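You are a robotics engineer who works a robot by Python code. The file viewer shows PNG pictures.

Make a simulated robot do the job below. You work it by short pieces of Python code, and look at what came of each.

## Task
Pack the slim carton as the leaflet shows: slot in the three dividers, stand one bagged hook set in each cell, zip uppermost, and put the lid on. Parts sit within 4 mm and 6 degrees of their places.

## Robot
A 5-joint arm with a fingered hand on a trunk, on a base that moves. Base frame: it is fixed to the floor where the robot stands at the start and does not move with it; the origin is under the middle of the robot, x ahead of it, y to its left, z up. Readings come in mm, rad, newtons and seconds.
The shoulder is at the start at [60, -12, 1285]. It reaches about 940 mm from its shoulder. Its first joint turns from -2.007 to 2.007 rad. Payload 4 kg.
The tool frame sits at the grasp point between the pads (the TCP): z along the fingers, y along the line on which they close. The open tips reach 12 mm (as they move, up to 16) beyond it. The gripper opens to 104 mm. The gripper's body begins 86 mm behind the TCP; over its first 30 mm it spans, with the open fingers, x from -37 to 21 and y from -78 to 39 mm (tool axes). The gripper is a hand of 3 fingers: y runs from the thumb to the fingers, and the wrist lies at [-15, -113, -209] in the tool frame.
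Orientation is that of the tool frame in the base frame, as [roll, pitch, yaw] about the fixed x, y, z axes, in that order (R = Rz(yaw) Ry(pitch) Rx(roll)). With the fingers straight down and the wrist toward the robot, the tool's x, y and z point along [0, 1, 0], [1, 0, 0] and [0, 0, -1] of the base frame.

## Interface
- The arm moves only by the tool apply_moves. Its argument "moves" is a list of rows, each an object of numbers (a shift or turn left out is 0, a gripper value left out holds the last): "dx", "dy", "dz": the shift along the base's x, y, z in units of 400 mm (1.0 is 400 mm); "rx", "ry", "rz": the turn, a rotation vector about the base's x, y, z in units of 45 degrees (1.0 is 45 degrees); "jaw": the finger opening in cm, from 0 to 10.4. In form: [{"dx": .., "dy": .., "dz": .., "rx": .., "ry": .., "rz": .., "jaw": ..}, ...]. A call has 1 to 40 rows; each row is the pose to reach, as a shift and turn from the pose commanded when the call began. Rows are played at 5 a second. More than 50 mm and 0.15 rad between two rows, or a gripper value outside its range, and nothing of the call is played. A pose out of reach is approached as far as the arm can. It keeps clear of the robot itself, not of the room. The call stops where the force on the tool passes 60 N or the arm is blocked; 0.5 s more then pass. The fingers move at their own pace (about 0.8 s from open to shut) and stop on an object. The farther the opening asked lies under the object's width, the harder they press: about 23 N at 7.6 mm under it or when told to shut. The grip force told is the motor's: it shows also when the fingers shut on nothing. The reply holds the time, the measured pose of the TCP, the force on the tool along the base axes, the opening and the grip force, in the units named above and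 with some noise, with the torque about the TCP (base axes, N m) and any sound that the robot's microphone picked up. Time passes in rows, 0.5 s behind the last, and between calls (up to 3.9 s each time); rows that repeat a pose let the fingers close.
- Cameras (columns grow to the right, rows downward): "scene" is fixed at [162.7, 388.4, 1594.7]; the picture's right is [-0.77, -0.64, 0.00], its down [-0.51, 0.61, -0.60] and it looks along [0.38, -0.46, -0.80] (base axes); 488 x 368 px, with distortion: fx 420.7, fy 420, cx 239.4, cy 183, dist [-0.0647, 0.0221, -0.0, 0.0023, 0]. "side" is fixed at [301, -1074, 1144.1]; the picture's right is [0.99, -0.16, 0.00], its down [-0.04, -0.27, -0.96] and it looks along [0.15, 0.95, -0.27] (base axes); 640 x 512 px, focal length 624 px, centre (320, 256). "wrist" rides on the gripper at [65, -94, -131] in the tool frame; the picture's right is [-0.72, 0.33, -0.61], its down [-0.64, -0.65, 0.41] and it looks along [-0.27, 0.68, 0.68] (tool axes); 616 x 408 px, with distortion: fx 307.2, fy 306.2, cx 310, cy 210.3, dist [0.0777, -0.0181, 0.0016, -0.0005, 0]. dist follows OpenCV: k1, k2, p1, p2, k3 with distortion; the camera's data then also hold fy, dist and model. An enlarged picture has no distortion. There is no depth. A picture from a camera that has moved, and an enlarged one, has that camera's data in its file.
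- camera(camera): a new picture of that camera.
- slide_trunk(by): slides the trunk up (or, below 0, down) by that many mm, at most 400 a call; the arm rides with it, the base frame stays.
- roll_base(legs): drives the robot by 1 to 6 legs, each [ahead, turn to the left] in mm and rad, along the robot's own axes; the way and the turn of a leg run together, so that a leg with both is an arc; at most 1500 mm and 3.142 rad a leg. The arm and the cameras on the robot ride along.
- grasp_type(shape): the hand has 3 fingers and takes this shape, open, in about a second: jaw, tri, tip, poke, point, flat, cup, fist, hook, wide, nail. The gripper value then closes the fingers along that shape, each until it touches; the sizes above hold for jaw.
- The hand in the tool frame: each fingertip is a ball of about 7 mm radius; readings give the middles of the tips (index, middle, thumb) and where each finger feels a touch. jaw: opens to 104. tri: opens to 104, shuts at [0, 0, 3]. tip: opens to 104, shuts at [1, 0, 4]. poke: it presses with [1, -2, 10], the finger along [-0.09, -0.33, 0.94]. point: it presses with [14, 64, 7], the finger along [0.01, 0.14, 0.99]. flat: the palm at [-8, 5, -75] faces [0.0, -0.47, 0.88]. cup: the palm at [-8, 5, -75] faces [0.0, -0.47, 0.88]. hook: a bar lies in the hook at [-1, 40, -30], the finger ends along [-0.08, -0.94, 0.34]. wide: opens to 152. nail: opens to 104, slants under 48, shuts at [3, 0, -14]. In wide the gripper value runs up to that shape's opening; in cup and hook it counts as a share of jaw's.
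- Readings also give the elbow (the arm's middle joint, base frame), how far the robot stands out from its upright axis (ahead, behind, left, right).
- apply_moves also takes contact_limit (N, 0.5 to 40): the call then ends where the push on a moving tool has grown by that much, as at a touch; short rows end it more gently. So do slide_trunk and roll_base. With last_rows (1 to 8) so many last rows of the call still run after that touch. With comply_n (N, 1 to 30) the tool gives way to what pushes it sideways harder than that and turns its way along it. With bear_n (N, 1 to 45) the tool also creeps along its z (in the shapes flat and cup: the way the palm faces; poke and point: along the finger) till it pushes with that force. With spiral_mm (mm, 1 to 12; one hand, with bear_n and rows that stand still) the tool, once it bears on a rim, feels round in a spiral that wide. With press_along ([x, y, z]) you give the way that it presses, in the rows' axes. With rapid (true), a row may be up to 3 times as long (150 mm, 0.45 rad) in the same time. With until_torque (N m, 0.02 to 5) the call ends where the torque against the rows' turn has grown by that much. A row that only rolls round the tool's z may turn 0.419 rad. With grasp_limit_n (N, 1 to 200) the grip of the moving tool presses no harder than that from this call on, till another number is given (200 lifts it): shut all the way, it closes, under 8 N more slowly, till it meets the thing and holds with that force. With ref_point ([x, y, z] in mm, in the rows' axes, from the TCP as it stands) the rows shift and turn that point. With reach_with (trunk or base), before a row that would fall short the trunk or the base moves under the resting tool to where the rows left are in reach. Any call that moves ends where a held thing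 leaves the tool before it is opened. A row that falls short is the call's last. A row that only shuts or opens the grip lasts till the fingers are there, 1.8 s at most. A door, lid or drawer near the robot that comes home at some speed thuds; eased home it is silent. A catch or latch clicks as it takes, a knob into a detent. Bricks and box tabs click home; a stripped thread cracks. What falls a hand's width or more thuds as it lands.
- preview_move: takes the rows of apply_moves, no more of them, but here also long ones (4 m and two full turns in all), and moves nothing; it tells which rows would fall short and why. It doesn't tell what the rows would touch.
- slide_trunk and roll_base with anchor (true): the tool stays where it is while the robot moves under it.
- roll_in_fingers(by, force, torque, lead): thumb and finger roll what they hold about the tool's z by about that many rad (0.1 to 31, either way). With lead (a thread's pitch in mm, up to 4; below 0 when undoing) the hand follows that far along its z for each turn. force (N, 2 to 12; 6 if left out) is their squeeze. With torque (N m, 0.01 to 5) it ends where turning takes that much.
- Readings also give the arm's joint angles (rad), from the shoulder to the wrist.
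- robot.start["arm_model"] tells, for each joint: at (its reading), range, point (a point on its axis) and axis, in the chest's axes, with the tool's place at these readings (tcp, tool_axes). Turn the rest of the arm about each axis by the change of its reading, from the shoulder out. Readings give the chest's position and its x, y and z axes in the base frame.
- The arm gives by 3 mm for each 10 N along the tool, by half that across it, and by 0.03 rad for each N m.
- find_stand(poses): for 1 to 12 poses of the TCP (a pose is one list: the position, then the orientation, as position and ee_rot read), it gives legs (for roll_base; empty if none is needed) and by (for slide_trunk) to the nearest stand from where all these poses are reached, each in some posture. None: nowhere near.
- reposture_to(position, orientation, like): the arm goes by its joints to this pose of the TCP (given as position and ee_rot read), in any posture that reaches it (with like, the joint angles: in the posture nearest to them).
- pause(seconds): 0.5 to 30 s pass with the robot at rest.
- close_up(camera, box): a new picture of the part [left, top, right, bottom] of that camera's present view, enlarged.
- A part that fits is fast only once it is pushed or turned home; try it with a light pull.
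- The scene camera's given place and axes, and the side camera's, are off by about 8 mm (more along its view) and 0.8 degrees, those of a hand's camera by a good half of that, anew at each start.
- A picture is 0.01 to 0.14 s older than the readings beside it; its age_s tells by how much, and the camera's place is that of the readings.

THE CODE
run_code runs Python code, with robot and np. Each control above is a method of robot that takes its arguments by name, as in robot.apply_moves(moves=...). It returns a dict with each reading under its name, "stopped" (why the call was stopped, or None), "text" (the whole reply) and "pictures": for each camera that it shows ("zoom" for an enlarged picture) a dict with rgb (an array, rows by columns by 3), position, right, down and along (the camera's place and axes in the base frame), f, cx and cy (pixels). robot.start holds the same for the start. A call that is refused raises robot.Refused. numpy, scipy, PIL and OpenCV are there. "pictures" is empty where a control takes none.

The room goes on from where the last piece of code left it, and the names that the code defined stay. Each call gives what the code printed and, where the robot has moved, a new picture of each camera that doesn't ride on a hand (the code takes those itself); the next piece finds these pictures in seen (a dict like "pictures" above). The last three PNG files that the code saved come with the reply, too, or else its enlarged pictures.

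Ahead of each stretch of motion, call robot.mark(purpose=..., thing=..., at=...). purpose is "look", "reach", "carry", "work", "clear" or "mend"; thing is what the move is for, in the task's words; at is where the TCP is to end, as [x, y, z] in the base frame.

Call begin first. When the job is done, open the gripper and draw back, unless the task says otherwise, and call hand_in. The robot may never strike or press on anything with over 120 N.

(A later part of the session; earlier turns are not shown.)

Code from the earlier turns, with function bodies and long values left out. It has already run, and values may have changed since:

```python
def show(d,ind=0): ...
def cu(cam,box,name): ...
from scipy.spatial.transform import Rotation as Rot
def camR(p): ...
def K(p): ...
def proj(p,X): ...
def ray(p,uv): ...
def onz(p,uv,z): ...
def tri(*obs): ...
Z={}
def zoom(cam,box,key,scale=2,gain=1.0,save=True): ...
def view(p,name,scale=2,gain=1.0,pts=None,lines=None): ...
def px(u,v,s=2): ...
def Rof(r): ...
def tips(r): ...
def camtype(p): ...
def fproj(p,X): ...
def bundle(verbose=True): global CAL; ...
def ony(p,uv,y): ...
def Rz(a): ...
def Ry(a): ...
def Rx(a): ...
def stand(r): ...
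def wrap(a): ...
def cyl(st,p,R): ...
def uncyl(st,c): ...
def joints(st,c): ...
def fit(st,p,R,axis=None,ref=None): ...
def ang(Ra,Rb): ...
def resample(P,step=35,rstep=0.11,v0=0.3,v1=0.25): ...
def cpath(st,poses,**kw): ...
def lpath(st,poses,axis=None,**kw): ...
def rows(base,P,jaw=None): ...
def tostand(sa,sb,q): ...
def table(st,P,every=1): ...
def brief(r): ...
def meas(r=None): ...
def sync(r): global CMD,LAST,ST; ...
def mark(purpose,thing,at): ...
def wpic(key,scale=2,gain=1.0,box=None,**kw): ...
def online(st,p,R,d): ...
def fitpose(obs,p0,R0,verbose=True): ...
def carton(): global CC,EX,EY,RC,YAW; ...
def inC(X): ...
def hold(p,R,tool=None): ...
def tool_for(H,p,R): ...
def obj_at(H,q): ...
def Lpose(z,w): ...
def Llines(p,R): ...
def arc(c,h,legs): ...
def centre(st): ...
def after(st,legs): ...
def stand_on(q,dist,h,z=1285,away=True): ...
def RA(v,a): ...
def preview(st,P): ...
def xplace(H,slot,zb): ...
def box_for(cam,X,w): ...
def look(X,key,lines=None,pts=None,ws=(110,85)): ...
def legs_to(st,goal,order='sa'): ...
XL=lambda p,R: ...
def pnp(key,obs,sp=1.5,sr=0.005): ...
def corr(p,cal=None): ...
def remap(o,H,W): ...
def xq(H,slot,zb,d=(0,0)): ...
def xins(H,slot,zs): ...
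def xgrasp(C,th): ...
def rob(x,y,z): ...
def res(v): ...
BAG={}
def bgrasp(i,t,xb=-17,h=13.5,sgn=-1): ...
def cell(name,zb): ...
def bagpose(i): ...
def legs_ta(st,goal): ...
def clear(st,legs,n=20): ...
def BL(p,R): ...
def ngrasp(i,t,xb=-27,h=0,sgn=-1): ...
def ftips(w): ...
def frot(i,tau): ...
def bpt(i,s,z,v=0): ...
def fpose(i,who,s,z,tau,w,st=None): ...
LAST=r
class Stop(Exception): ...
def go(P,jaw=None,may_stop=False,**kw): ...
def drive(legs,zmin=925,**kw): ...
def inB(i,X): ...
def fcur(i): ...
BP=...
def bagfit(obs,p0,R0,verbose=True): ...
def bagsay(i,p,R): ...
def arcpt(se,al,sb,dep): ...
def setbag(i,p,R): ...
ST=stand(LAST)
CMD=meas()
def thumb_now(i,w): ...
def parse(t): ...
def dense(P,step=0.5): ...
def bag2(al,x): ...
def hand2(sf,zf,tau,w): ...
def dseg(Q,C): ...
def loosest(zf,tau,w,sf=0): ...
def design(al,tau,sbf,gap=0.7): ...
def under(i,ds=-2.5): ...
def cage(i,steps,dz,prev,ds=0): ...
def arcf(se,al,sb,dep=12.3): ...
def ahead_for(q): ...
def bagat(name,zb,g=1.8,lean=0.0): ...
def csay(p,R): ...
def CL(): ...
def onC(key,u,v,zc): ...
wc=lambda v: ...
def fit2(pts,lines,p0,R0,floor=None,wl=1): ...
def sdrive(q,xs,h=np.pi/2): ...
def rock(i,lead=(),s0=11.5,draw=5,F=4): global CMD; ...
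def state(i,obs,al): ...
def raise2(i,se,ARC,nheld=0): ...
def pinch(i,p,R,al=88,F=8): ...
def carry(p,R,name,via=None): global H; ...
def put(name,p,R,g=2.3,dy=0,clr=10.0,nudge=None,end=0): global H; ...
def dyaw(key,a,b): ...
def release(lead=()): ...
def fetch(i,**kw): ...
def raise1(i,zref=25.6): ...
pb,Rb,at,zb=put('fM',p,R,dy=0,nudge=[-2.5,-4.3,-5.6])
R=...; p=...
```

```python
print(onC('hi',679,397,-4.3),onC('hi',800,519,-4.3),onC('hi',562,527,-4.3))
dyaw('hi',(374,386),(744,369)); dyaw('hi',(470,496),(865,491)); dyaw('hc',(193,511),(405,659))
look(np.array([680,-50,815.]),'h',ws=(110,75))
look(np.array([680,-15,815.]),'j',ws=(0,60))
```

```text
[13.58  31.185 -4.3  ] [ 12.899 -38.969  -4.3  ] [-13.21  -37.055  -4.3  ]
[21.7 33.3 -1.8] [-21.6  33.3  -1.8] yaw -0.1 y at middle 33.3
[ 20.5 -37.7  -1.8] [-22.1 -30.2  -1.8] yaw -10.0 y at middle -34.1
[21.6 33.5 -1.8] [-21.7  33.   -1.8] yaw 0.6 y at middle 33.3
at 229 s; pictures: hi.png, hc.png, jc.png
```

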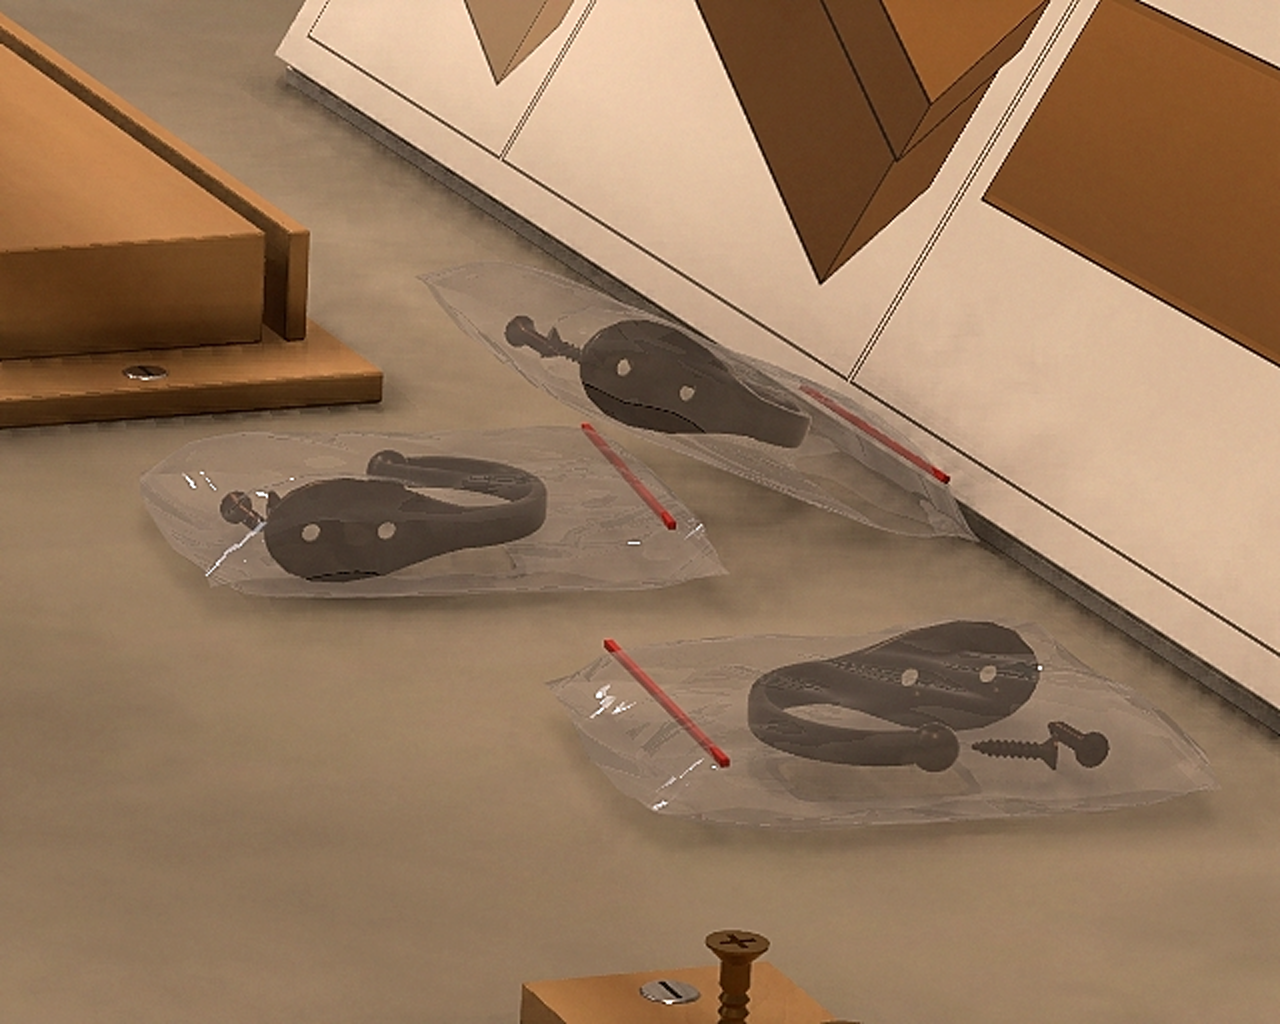

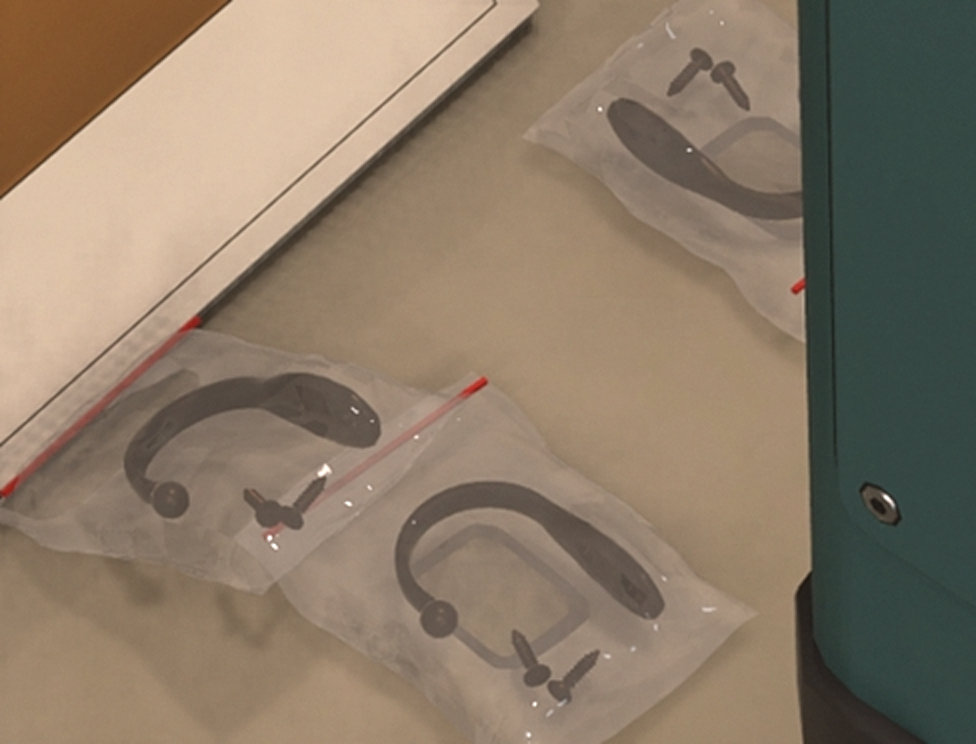

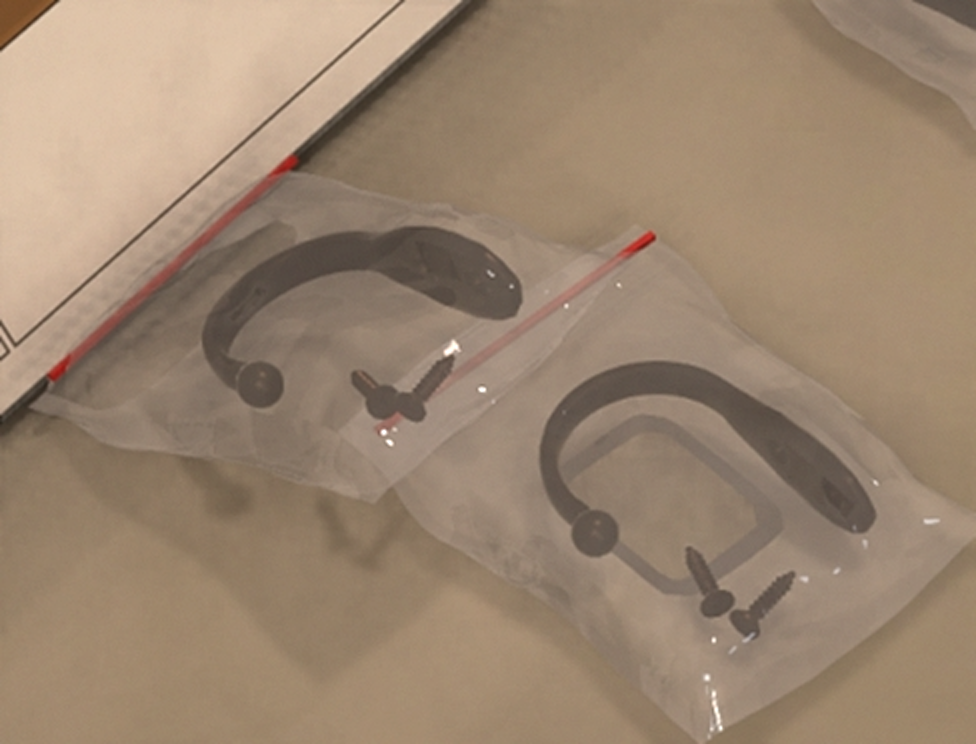

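```python
p5,R5=bagfit([('zp','hi',805,387),('zm','hi',948,481),('tp','hi',415,278),('em','hi',976,541),('zp','jc',53,377),('zm','jc',296,161),('ball','jc',260,385),('tp','jc',377,502),('ep','jc',30,404)],np.array([669,-7,838.]),Rot.from_euler('y',24,degrees=True).as_matrix())[:2]
p3,R3=bagfit([('zp','hi',585,426),('zm','hi',672,526),('ball','hi',386,467),('tp','hi',140,480),('tm','hi',210,585),('em','hi',727,573),('zp','jc',378,432),('zm','jc',653,236),('ball','jc',596,532),('tp','jc',703,742)],*bagpose(3))[:2]
p6,R6=bagfit([('zm','hi',608,644),('zp','hi',726,763),('ball','hi',936,747),('em','hi',545,684),('ep','hi',657,812),('tp','hi',1218,788),('tm','hc',523,137),('zm','hc',794,291)],*bagpose(6))[:2]
setbag(3,p3,R3); setbag(6,p6,R6); setbag(5,p5,R5)
print(R5.round(3)); print({k:(p5+R5@np.array(BP[k])).round(1) for k in BP})
print('b3 zip edge in b5',[((p3+R3@np.array(v)-p5)@R5+[0,0,9.35]).round(1) for v in [(81,27,-4),(81,0,-4),(72,26,3),(72,0,3),(60,10,8)]])
for a,b in [((850,380),None)]: pass
X,e=tri((corr(Z['hi']),px(850,381)),(corr(Z['jc']),px(17,343))); print('leaflet frame corner',X,e)
for uv in [(290,72),(976,541),(1270,735)]: print(onz(corr(Z['hi']),px(*uv),801.4).round(1))
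for uv in [(533,22),(215,305)]: print(onz(corr(Z['hc']),px(*uv),801.4).round(1))
```

```text
resid [0.2 0.6 0.2 0.7 0.3 0.3 0.4 0.2 0.2]
resid [0.2 0.2 0.5 0.5 0.2 0.3 0.4 0.2 0.1 0.4]
resid [0.1 0.4 0.4 0.4 0.5 0.4 0.2 0.1]
bag 3 tail [614.  -18.3 810.6] zip mid [685.9 -23.5 810.9] yaw -4.2 rise 0.2
bag 6 tail [ 726.6 -132.6  810.7] zip mid [ 654.7 -130.9  810.7] yaw 178.7 rise 0.0
bag 5 tail [668.4  -5.5 837.9] zip mid [734.1  -0.7 808.9] yaw 4.2 rise -23.8
[[ 0.913 -0.071  0.402]
 [ 0.067  0.997  0.024]
 [-0.403  0.005  0.915]]
{'zp': array([733.4,  25.8, 811.7]), 'zm': array([737.2, -27. , 811.4]), 'ball': array([701.4,  12.6, 822.9]), 'tp': array([664.6,  22.9, 834.3]), 'tm': array([668.7, -33.6, 834. ]), 'ep': array([739. ,  27.3, 801.7]), 'em': array([742.4, -30.2, 801.6])}
b3 zip edge in b5 [array([38.9,  6.1, -7.3]), array([ 35.4, -20.6,  -8.8]), array([27.8,  6.4, -4.6]), array([ 24.4, -19.3,  -6.1]), array([12.8, -7.7, -5.8])]
leaflet frame corner [741.223  25.425 812.571] [0.057 0.057]
[724.2 291.  801.4]
[742.7 -28.2 801.4]
[ 749.7 -125.   801.4]
[ 751.2 -131.7  801.4]
[744.8 -37.3 801.4]
at 229 s; pictures: none, as the robot has not moved
```

```python
zoom('scene',[112,42,168,88],'lf',save=False); view(corr(Z['lf']),'lf',2,1.1)
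zoom('side',[512,135,568,200],'lg',save=False); view(corr(Z['lg']),'lg',2,1.3)
```

```text
at 229 s; pictures: lf.png, lg.png
```

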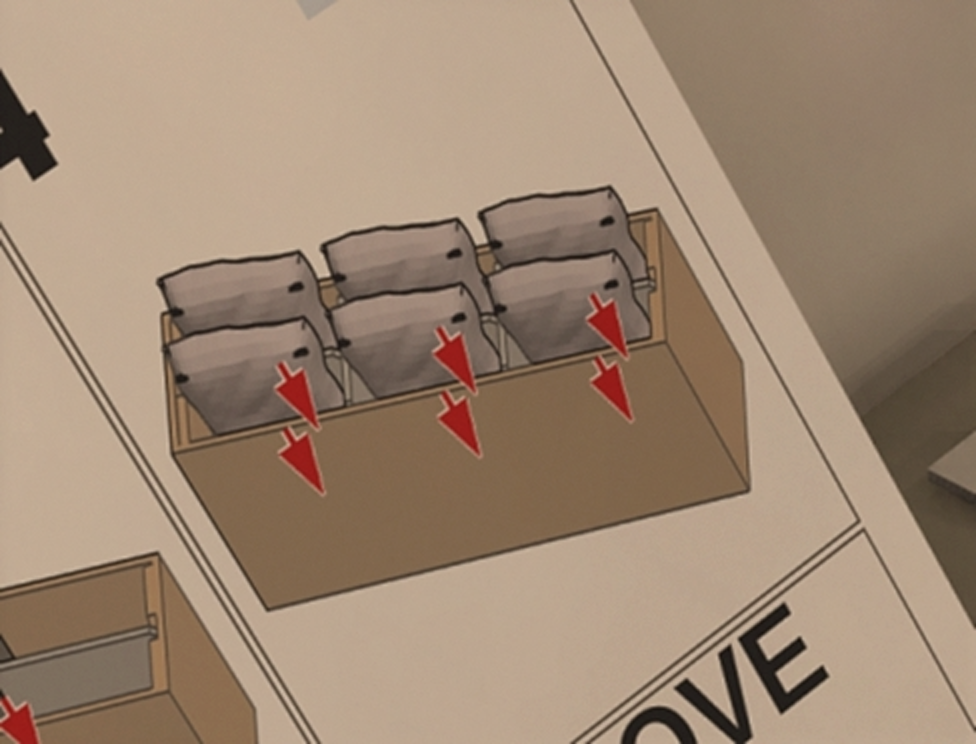

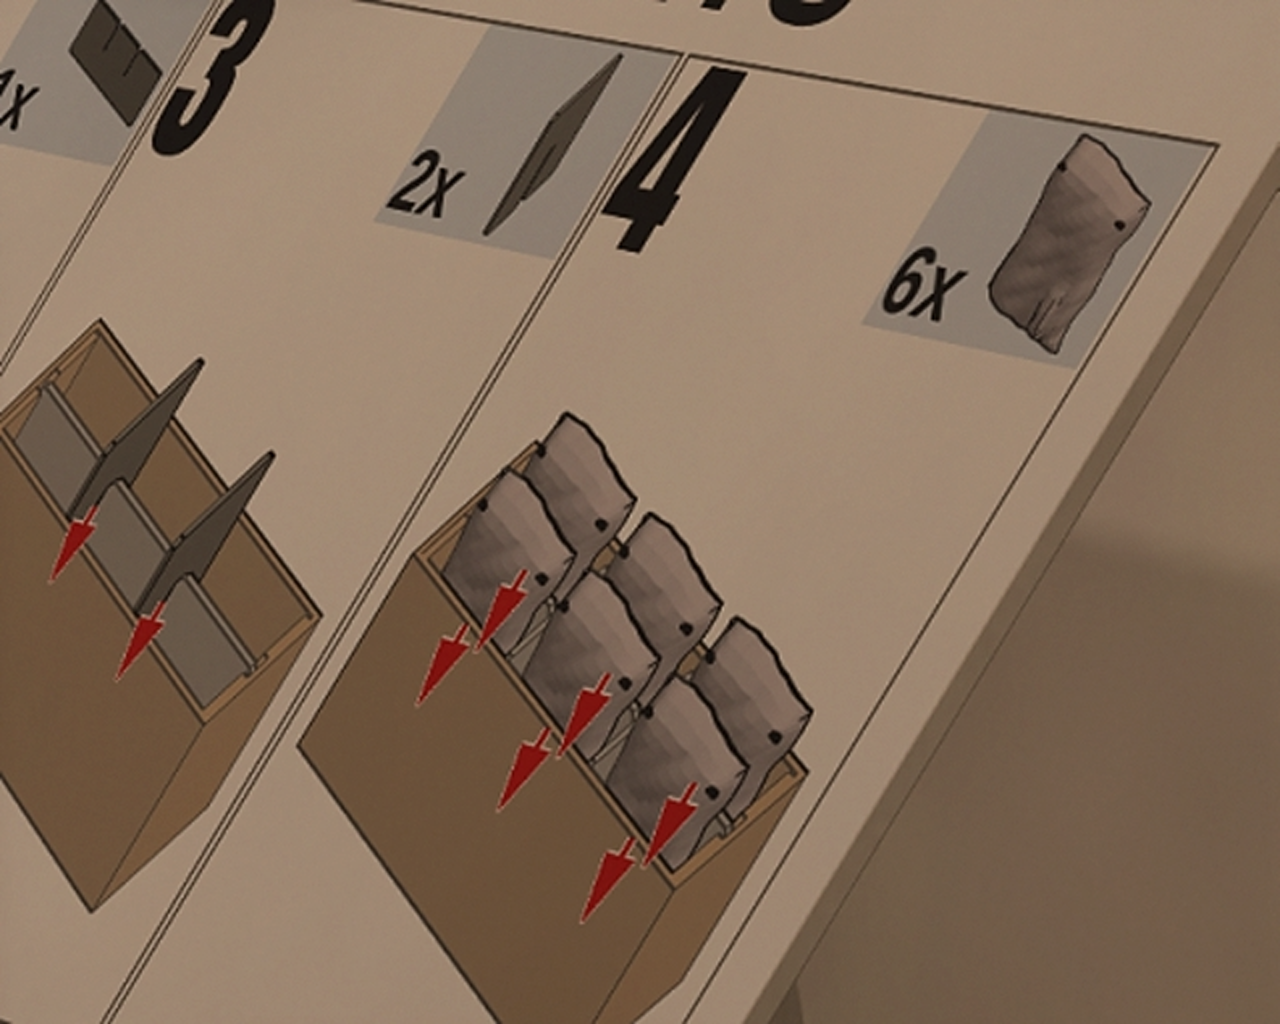

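```python
def drag(i,s,dist,tau=10,w=34,who='f',via=(),dirn=None,zs=(30.5,28.5,27,25.5,24)):
    global CMD
    t=np.radians(tau); L=-BAG[i][1][:,0] if dirn is None else np.array(dirn,float)
    P=cpath(ST,[CMD]+list(via)+[fpose(i,who,s,62,t,w,ST),fpose(i,who,s,34,t,w,ST)],step=32)
    go(P,w,quiet=True); CMD=meas(); print('hover',[inB(i,k).round(1) for k in tips(LAST)])
    r=go([fpose(i,who,s,z,t,w,ST) for z in zs],w,contact_limit=2,may_stop=True,quiet=True)
    print(r['stopped'],r['force'],r.get('touch'),[inB(i,k).round(1) for k in tips(r)]); assert r['stopped']
    p0,R0=CMD; n=int(dist/14)+1; us=[(1-np.cos(np.pi*(k+1)/(n+1)))/2 for k in range(n+1)]
    mark('work','bagged hook set',p0+L*dist)
    ref=np.mean(tips(r)[:2],0) if who=='f' else tips(r)[2]
    r=go([fit(ST,p0+L*dist*u,R0,axis=[0,0,1],ref=ref+L*dist*u)[:2] for u in us],w,bear_n=3,press_along=[0,0,-1],may_stop=True,quiet=True); CMD=meas()
    print(r['stopped'],r['force'],r.get('touch'),[inB(i,k).round(1) for k in tips(r)])
q=fpose(3,'f',-30,35,np.radians(6),30); d=ahead_for(q); st2=after(ST,[[d,0]]); print(d,st2)
mark('reach','bagged hook set',fpose(3,'f',23,27,np.radians(10),34,st2)[0])
drive([[d,0]])
drag(3,23,80,via=[fpose(3,'f',-25,125,np.radians(5),34,ST)])
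look(np.array([640,-10,820.]),'h',ws=(130,100))
```

```text
-136.86474973886465 [  30.723   10.537 1286.882    1.566]
{'stopped': None, 'time': 230.9, 'position': [469.5, 42.2, 950.4], 'ee_rot': [3.077, -0.021, 1.577], 'force': [-0.9, -0.4, -0.7], 'wrist_torque': [-0.01, -0.01, -0.01], 'opening': 53.9, 'finger_force': 0.1, 'fingertips': [[5.5, 34.3, 3.5], [-11.3, 35.1, 3.7], [0.2, -35.2, 2.9]], 'joint angles': [1.539, 0.763, 0.0, 2.344, 0.0, -0.675, 0.03], 'robot x, y, heading': [31.4, -47.8, 1.564], 'chest position': [30.1, -46.9, 1285.2]}
   {'stops so far': 1}
stand [  30.286   13.1   1285.17     1.568] [286.0, 286.0, 326.0, 503.0]
hover [array([21. ,  6.2, 35.5]), array([ 21.3, -10. ,  35.8]), array([-28.6,   1.2,  44.9])]
stopped in row 4: the force on the tool changed by as much as was asked; the commanded pose now lies on the row's line, as far along as the tool got [0.3, -0.5, 0.7] [[10.0, 25.0, 12.0], None, None] [array([26.2,  6.2, 28.4]), array([ 26.4, -10. ,  28.8]), array([-23.5,   1.2,  37.7])]
None [-0.6, -0.9, -0.1] None [array([-54.9,   5.8,  23.6]), array([-54.6, -10. ,  23.8]), array([-104.5,    1.3,   32.9])]
at 236 s; pictures: scene, side, hi.png, hc.png
```

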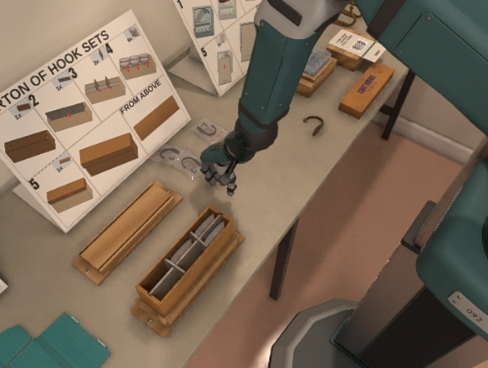

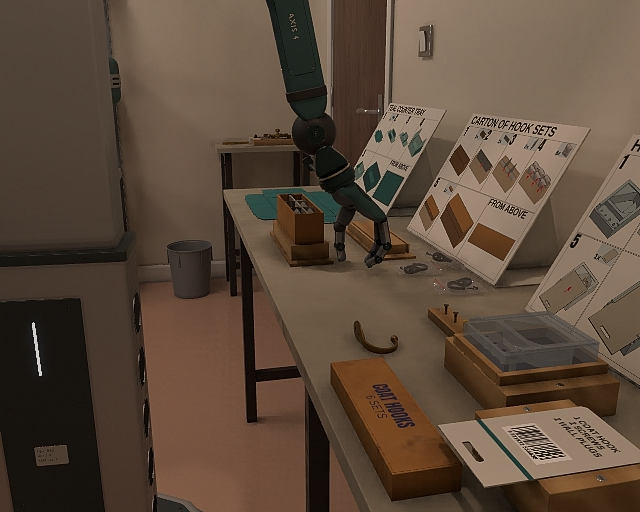

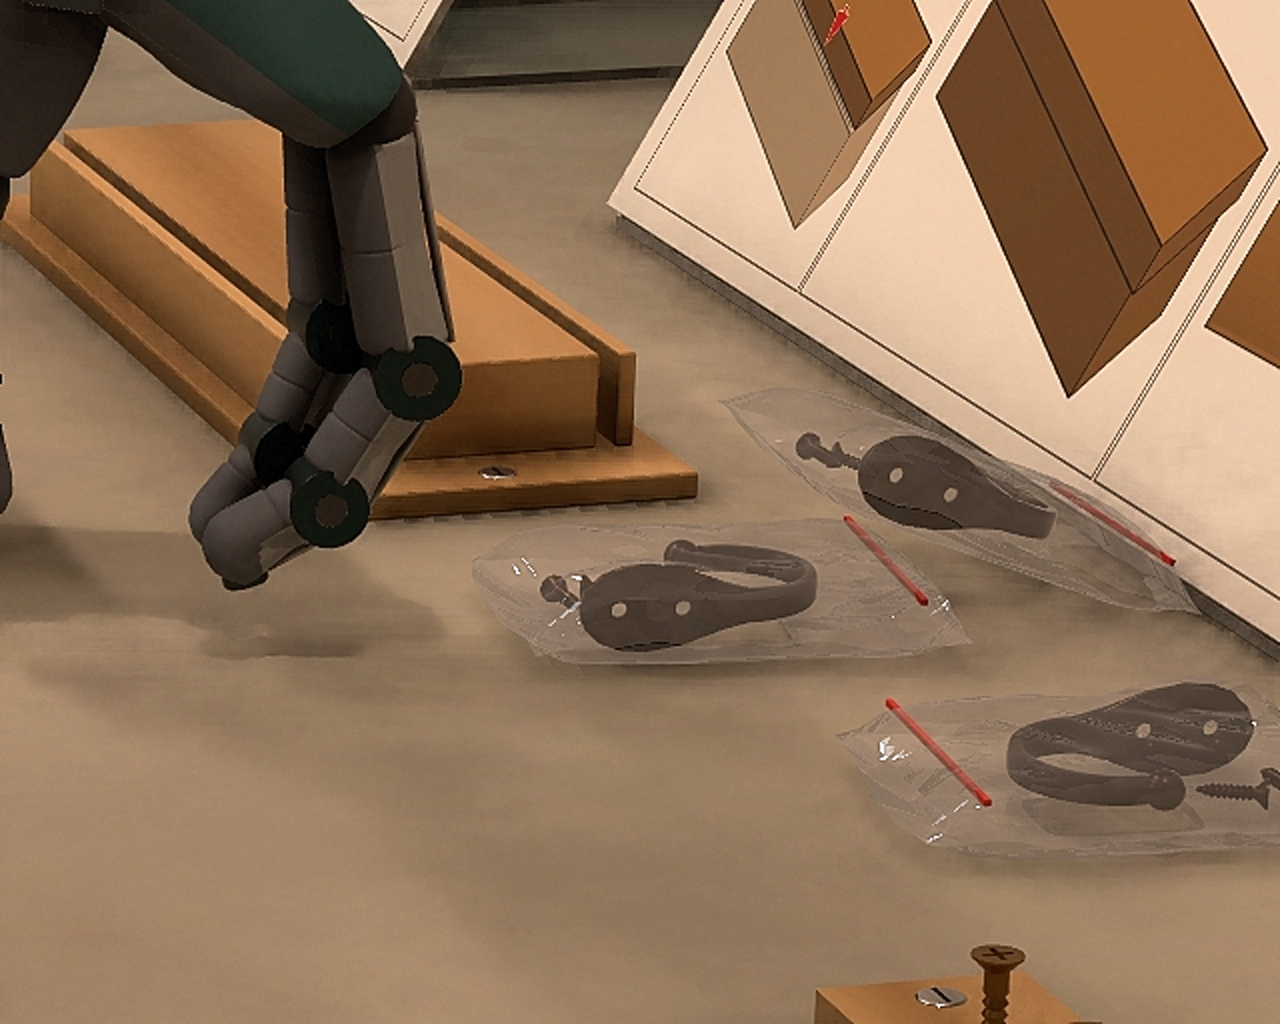

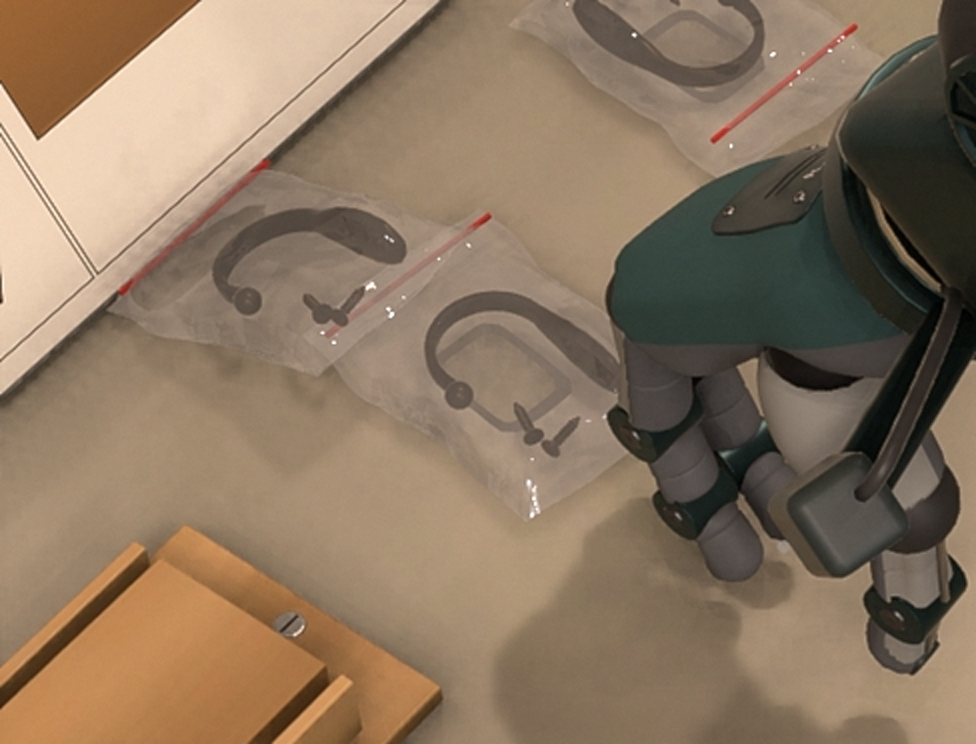

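```python
def drag(i,s,dist,tau=10,w=34,who='f',via=(),dirn=None,zs=(30.5,28.5,27,25.5,24),high=True,F=4):
    global CMD
    t=np.radians(tau); L=-BAG[i][1][:,0] if dirn is None else np.array(dirn,float)
    P=cpath(ST,[CMD]+list(via)+([fpose(i,who,s,62,t,w,ST)] if high else [])+[fpose(i,who,s,34,t,w,ST)],step=32)
    go(P,w,quiet=True); print('hover',[inB(i,k).round(1) for k in tips(LAST)])
    r=go([fpose(i,who,s,z,t,w,ST) for z in zs],w,contact_limit=3,may_stop=True,quiet=True)
    print(r['force'],r.get('touch'),[inB(i,k).round(1) for k in tips(r)]); assert r['stopped']
    p0,R0=CMD; n=int(dist/11)+1; us=[0,0]+[(1-np.cos(np.pi*(k+1)/(n+1)))/2 for k in range(n+1)]
    mark('work','bagged hook set',p0+L*dist)
    ref=np.mean(tips(r)[:2],0) if who=='f' else tips(r)[2]
    base=fit(ST,p0,R0,axis=[0,0,1],ref=ref); off=p0-base[0]; Q=R0@base[1].T
    P=[fit(ST,p0+L*dist*u,R0,axis=[0,0,1],ref=ref+L*dist*u)[:2] for u in us]; P=[(p+off,Q@R) for p,R in P]
    r=go(P,w,bear_n=F,press_along=[0,0,-1],may_stop=True,quiet=True); CMD=meas()
    print(r['stopped'],r['force'],r.get('touch'),[inB(i,k).round(1) for k in tips(r)])
mark('mend','bagged hook set',fpose(3,'f',24,27,np.radians(5),34,ST)[0])
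drag(3,24,80,tau=5,via=[fpose(3,'f',-25,38,np.radians(8),34,ST),fpose(3,'f',12,40,np.radians(5),34,ST)],high=False)
look(np.array([640,-10,820.]),'h',ws=(130,100))
```

```text
hover [array([25.4,  6.4, 32.3]), array([25.5, -9.4, 32.5]), array([-24.9,   2.2,  37.6])]
[0.7, 0.4, 0.8] [[10.3, 24.6, 12.5], None, None] [array([25.4,  6.5, 28.4]), array([25. , -9.9, 29.3]), array([-24.1,   1.6,  34. ])]
None [0.2, -1.1, -0.4] None [array([-55.1,   6.4,  22.7]), array([-55.5, -10. ,  23.6]), array([-104.6,    1.5,   28.5])]
at 242 s; pictures: scene, side, hi.png, hc.png
```

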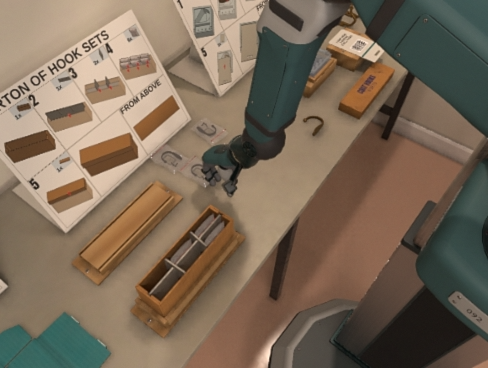

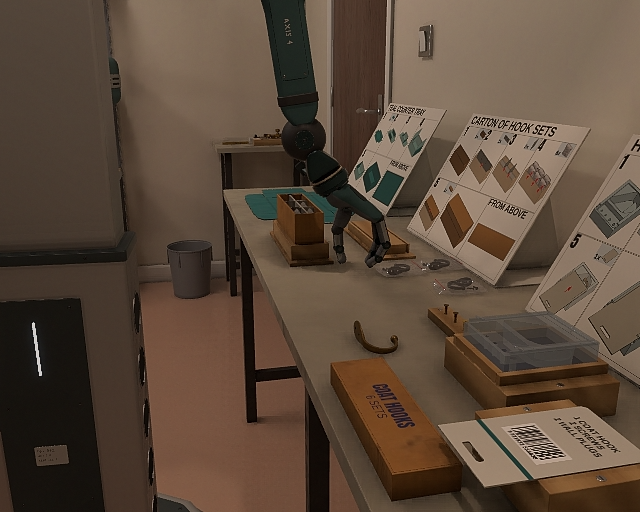

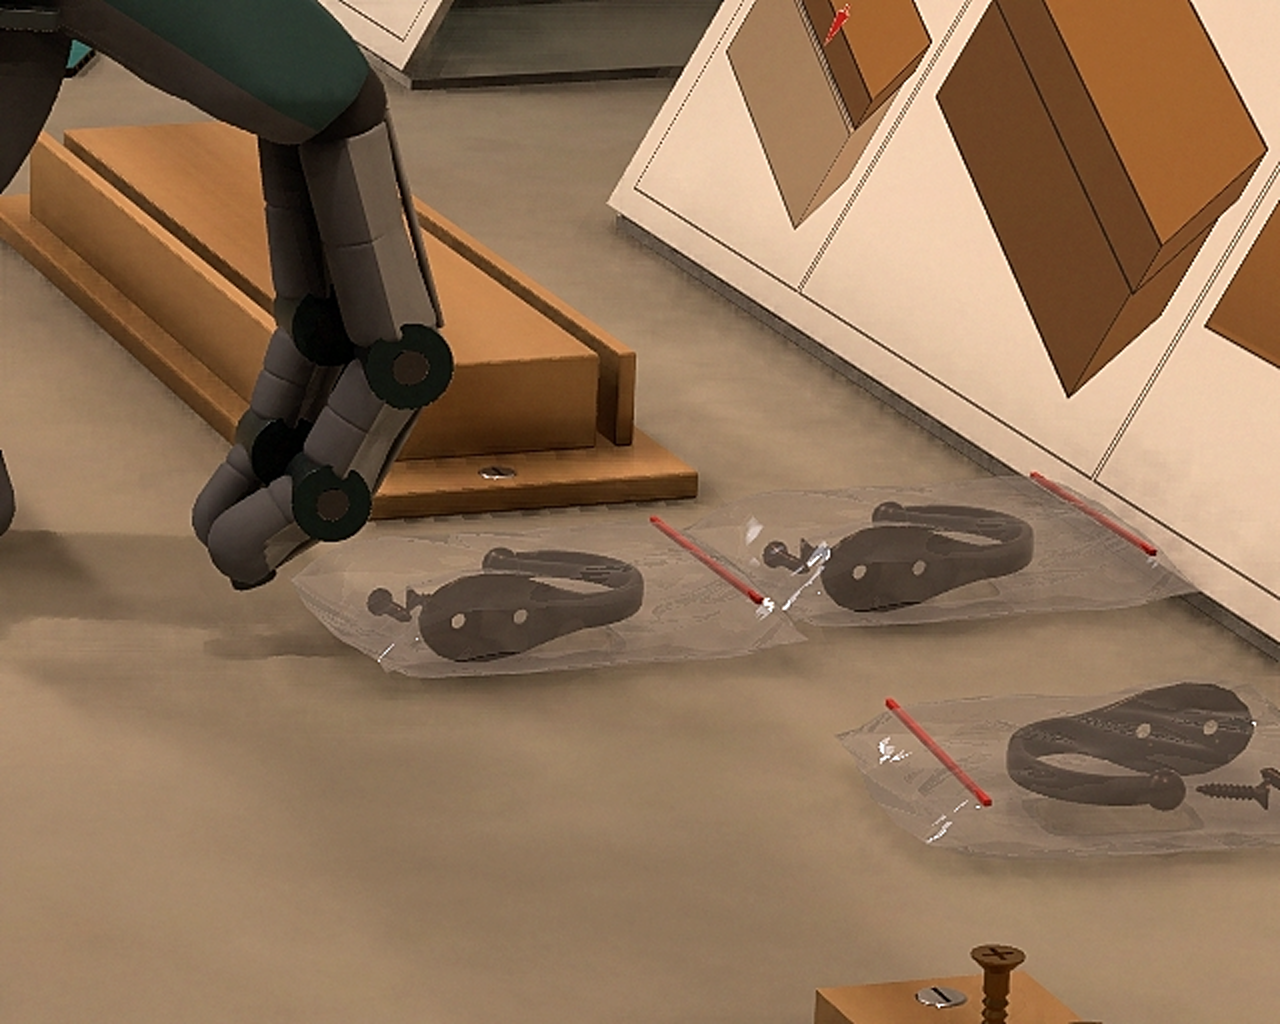

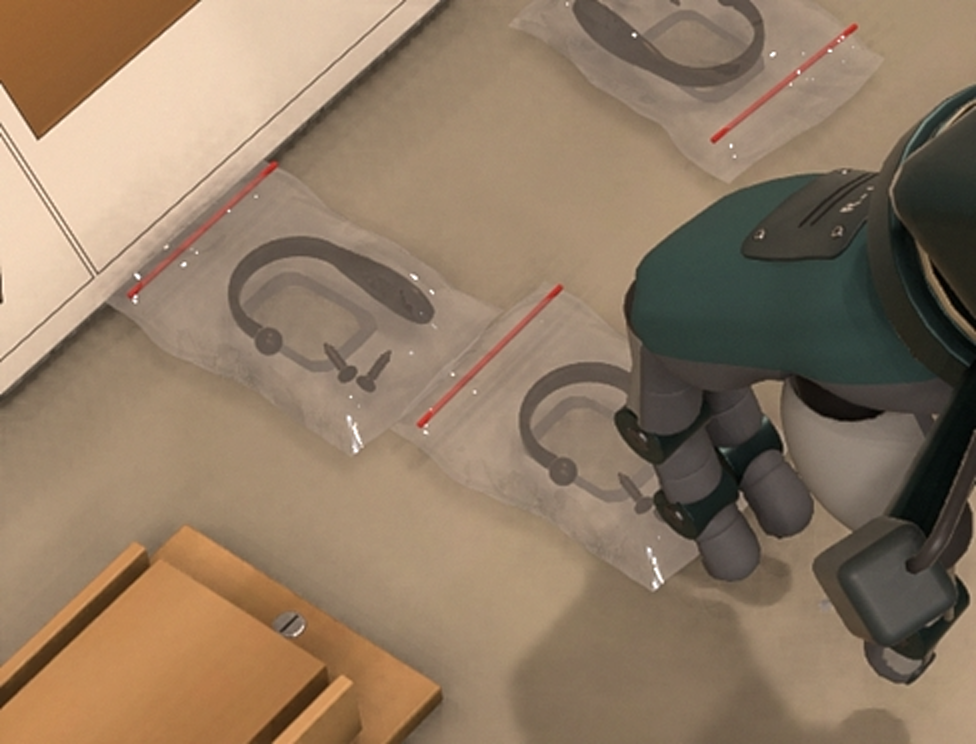

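```python
p3,R3=bagfit([('zp','hi',654,519),('zm','hi',765,604),('ball','hi',500,561),('tp','hi',290,579),('tm','hi',386,671),('em','hi',806,642),('zp','hc',420,425),('zm','hc',560,288),('ball','hc',563,470),('tp','hc',654,591)],*bagpose(3))[:2]
p5,R5=bagfit([('zp','hi',1033,474),('zm','hi',1154,553),('ball','hi',886,514),('em','hi',1200,592),('zp','hc',131,296),('zm','hc',276,164),('ball','hc',268,341),('tp','hc',355,457)],*bagpose(5))[:2]
setbag(3,p3,R3); setbag(5,p5,R5)
print('b5 tail in b3',inB(3,p5+R5@np.array(BP['tp'])).round(1),inB(3,p5+R5@np.array(BP['tm'])).round(1))
q=fpose(3,'f',76,22,np.radians(6),73); print(np.degrees(fit(ST,*q,axis=BAG[3][1][:,0])[2]), ahead_for(q))
print([inB(3,k).round(1) for k in tips(LAST)])
```

```text
resid [0.1 0.9 0.5 0.4 0.2 0.6 0.2 0.1 0.1 0.2]
resid [0.2 0.4 0.6 0.3 0.1 0.4 0.4 0.5]
bag 3 tail [577.5 -23.6 810.7] zip mid [649.2 -17.8 810.7] yaw 4.6 rise -0.0
bag 5 tail [659.1  -6.1 811. ] zip mid [730.9  -0.3 811. ] yaw 4.6 rise 0.0
b5 tail in b3 [82.7 39.5  7.8] [ 82.7 -17.2   7.4]
-5.286862879128061 -94.99715536771501
[array([-16.6,  17.2,  22.7]), array([-19.5,   1. ,  23.6]), array([-66.2,  19.9,  28.5])]
at 242 s; pictures: none, as the robot has not moved
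```

```python
def rake(i,s,z,dist,tau=6,w=73,via=(),dv=0):
    global CMD
    t=np.radians(tau); L=BAG[i][1][:,0]; V=BAG[i][1][:,1]
    P=cpath(ST,[CMD]+list(via)+[fpose(i,'f',s,52,t,w,ST),fpose(i,'f',s,z+8,t,w,ST)],step=32)
    go(P,w,quiet=True); print('hover',[inB(i,k).round(1) for k in tips(LAST)])
    r=go([fpose(i,'f',s,zz,t,w,ST) for zz in (z+5,z+2.5,z)],w,contact_limit=2.5,may_stop=True,quiet=True)
    print(r['stopped'],r['force'],r.get('touch'),[inB(i,k).round(1) for k in tips(r)])
    p0,R0=CMD; n=int(dist/14)+1; us=[(1-np.cos(np.pi*(k+1)/(n+1)))/2 for k in range(n+1)]
    D=-L*dist+V*dv; mark('work','bagged hook set',p0+D); ref=np.mean(tips(r)[:2],0)
    base=fit(ST,p0,R0,axis=L,ref=ref); off=p0-base[0]; Q=R0@base[1].T
    P=[fit(ST,p0+D*u,R0,axis=L,ref=ref+D*u)[:2] for u in us]; P=[(p+off,Q@R) for p,R in P]
    r=go(P,w,may_stop=True,quiet=True)
    print(r['stopped'],r['force'],r.get('touch'),[inB(i,k).round(1) for k in tips(r)])
q=fpose(3,'f',20,30,np.radians(6),50); d=ahead_for(q); st2=after(ST,[[d,0]]); print(d)
mark('mend','bagged hook set',fpose(3,'f',75,22,np.radians(6),73,st2)[0])
up=fit(ST,CMD[0]+[22,12,52],CMD[1])[:2]
go(cpath(ST,[CMD,(CMD[0]+[0,0,20],CMD[1]),up],step=30),73,quiet=True)
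drive([[d,0]],zmin=860)
rake(3,75,21.5,48)
look(np.array([600,-15,820.]),'h',ws=(130,100))
```

```text
-95.00518101464253
{'stopped': None, 'time': 244.7, 'position': [556.3, -92.4, 878.8], 'ee_rot': [-3.048, -0.011, 1.498], 'force': [0.4, -0.9, 0.5], 'wrist_torque': [-0.02, 0.0, 0.0], 'opening': 74.4, 'finger_force': 0.1, 'fingertips': [[6.3, 42.9, 3.8], [-11.5, 43.1, 3.8], [-0.2, -43.7, 3.6]], 'joint angles': [1.621, 1.016, 0.0, 1.871, 0.0, -0.298, 0.023], 'robot x, y, heading': [30.7, -140.6, 1.571], 'chest position': [29.1, -139.9, 1284.8]}
   {'stops so far': 1}
stand [  29.28   -79.9   1284.77     1.568] [286.0, 286.0, 326.0, 601.0]
hover [array([76.1,  6.2, 29.6]), array([ 76.3, -11.6,  29.6]), array([-10. ,  -0.2,  39.2])]
None [-0.1, 0.3, 0.5] None [array([74.4,  6.2, 22.2]), array([ 74.6, -11.6,  22.2]), array([-11.7,  -0.1,  31.8])]
None [-0.6, -0.2, 0.2] None [array([26.4,  7.2, 21.1]), array([ 27.9, -10.1,  21.2]), array([-59.7,   1. ,  30.6])]
at 249 s; pictures: scene, side, hi.png, hc.png
```

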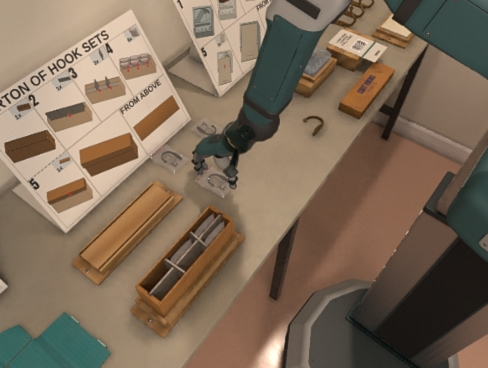

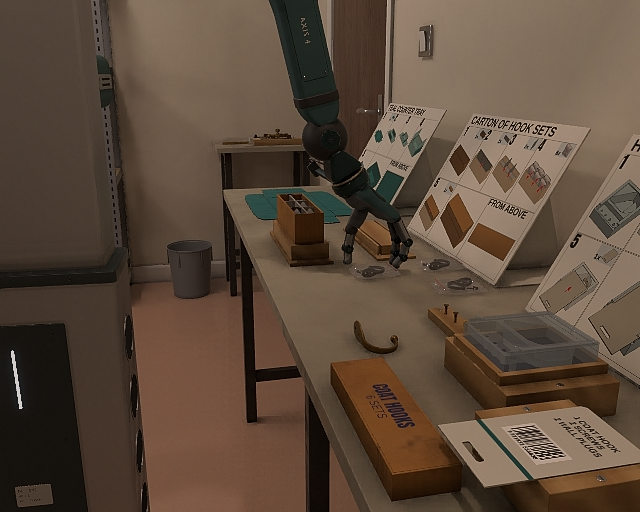

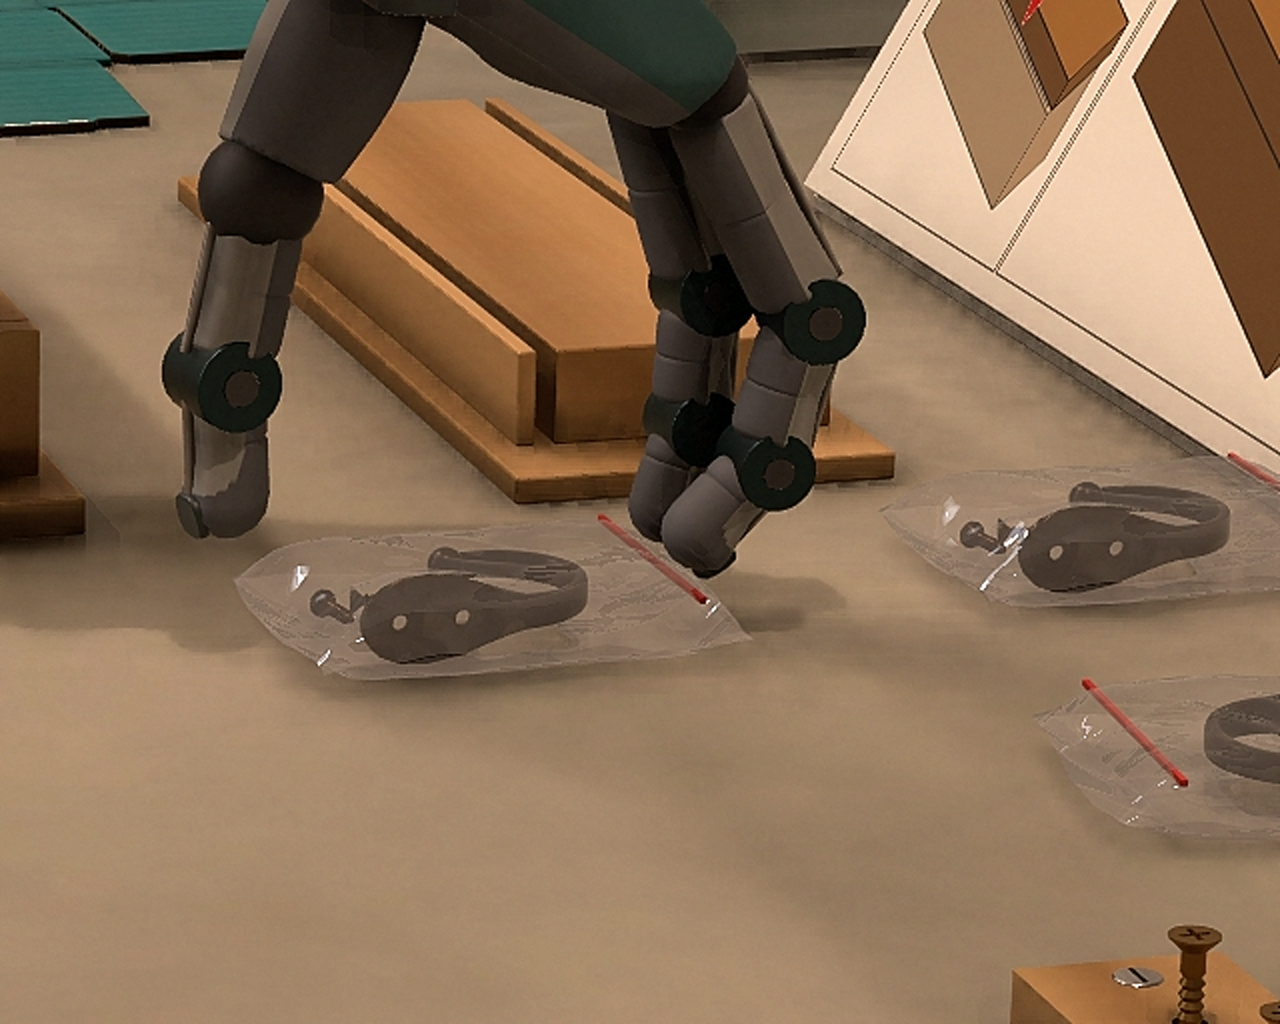

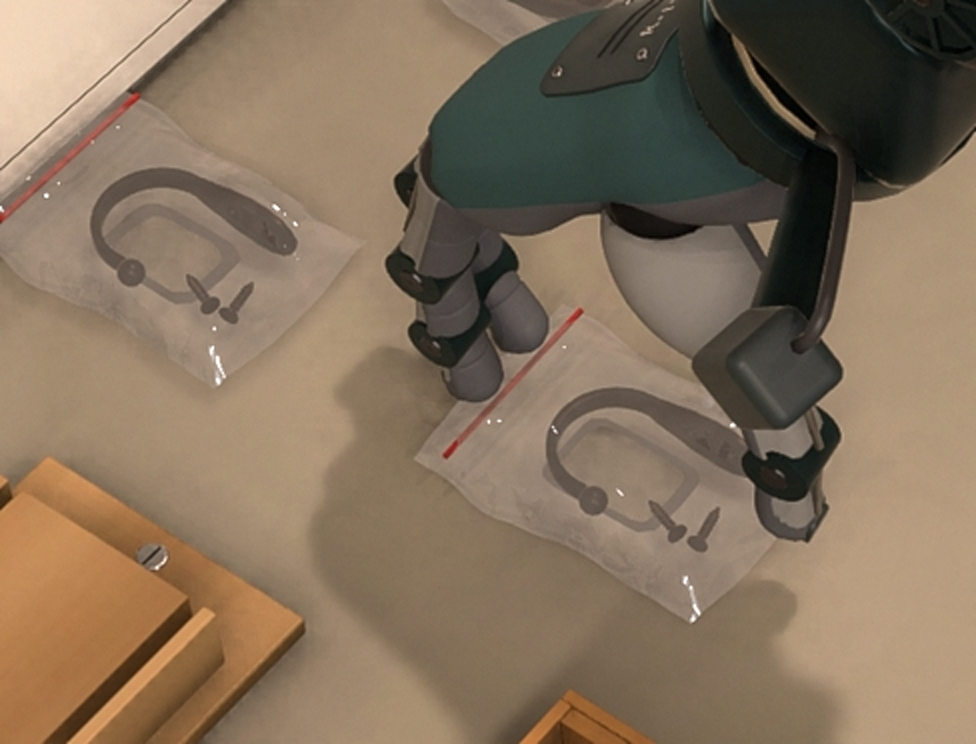

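```python
p3,R3=bagfit([('zp','hi',600,516),('zm','hi',705,601),('ball','hi',445,561),('tp','hi',233,580),('tm','hi',324,671),('em','hi',752,639),('zp','hc',446,457),('zm','hc',581,311),('ball','hc',593,499),('tp','hc',693,623),('ep','hc',414,459)],*bagpose(3))[:2]
setbag(3,p3,R3); print(thumb_now(3,73),np.degrees(fit(ST,*fpose(3,'t',11,26,np.radians(6),73),axis=BAG[3][1][:,0])[2]))
def rock(i,lead=(),s0=11.5,draw=5,F=4,high=True):
    global CMD
    tau=np.radians(6);w=73;L=BAG[i][1][:,0]
    P=cpath(ST,[CMD]+list(lead)+([fpose(i,'t',s0,50,tau,w,ST)] if high else [])+[fpose(i,'t',s0,32,tau,w,ST)],step=32 if high else 14)
    go(P,w,quiet=True); m=meas(); CMD=((CMD[0]+m[0])/2,CMD[1]); print('hover',thumb_now(i,w))
    r=go([fpose(i,'t',s0,z,tau,w,ST) for z in (29.5,27.5,26,24.5,23)],w,contact_limit=2.5,may_stop=True,quiet=True)
    t0=thumb_now(i,w);print('touch at',t0,r['force'],r.get('touch'),r['fingertips'][2])
    assert r['stopped'] and 23<t0[2]<30
    p0,R0=CMD
    r=go([(p0-L*d*draw,R0) for d in (.2,.45,.75,1)],w,bear_n=F,quiet=True)
    CMD=meas(); print('rocked',thumb_now(i,w),r['force'],r.get('touch'),r['fingertips'][2])
mark('reach','bagged hook set',fpose(3,'t',11.5,26,np.radians(6),73,ST)[0])
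rock(3,lead=[fpose(3,'t',2,34,np.radians(6),73,ST)],high=False)
look(bpt(3,40,15),'h')
```

```text
resid [0.2 0.4 0.3 0.4 0.3 0.1 0.3 0.2 0.2 0.3 0.2]
bag 3 tail [528.1 -28.8 811. ] zip mid [599.7 -21.4 810.8] yaw 5.9 rise -0.1
[-10.473   1.461  31.81 ] -0.8417133622661206
hover [11.7   -0.745 32.732]
touch at [12.792 -0.759 27.164] [-0.8, 0.3, 2.3] [None, None, [-0.6, -43.6, 10.3]] [0.0, -45.9, 2.4]
rocked [ 6.292 -1.39  25.364] [-0.5, -0.7, 2.8] [None, None, [-0.3, -43.8, 9.0]] [0.0, -45.9, 2.4]
at 253 s; pictures: scene, side, hi.png, hc.png
```

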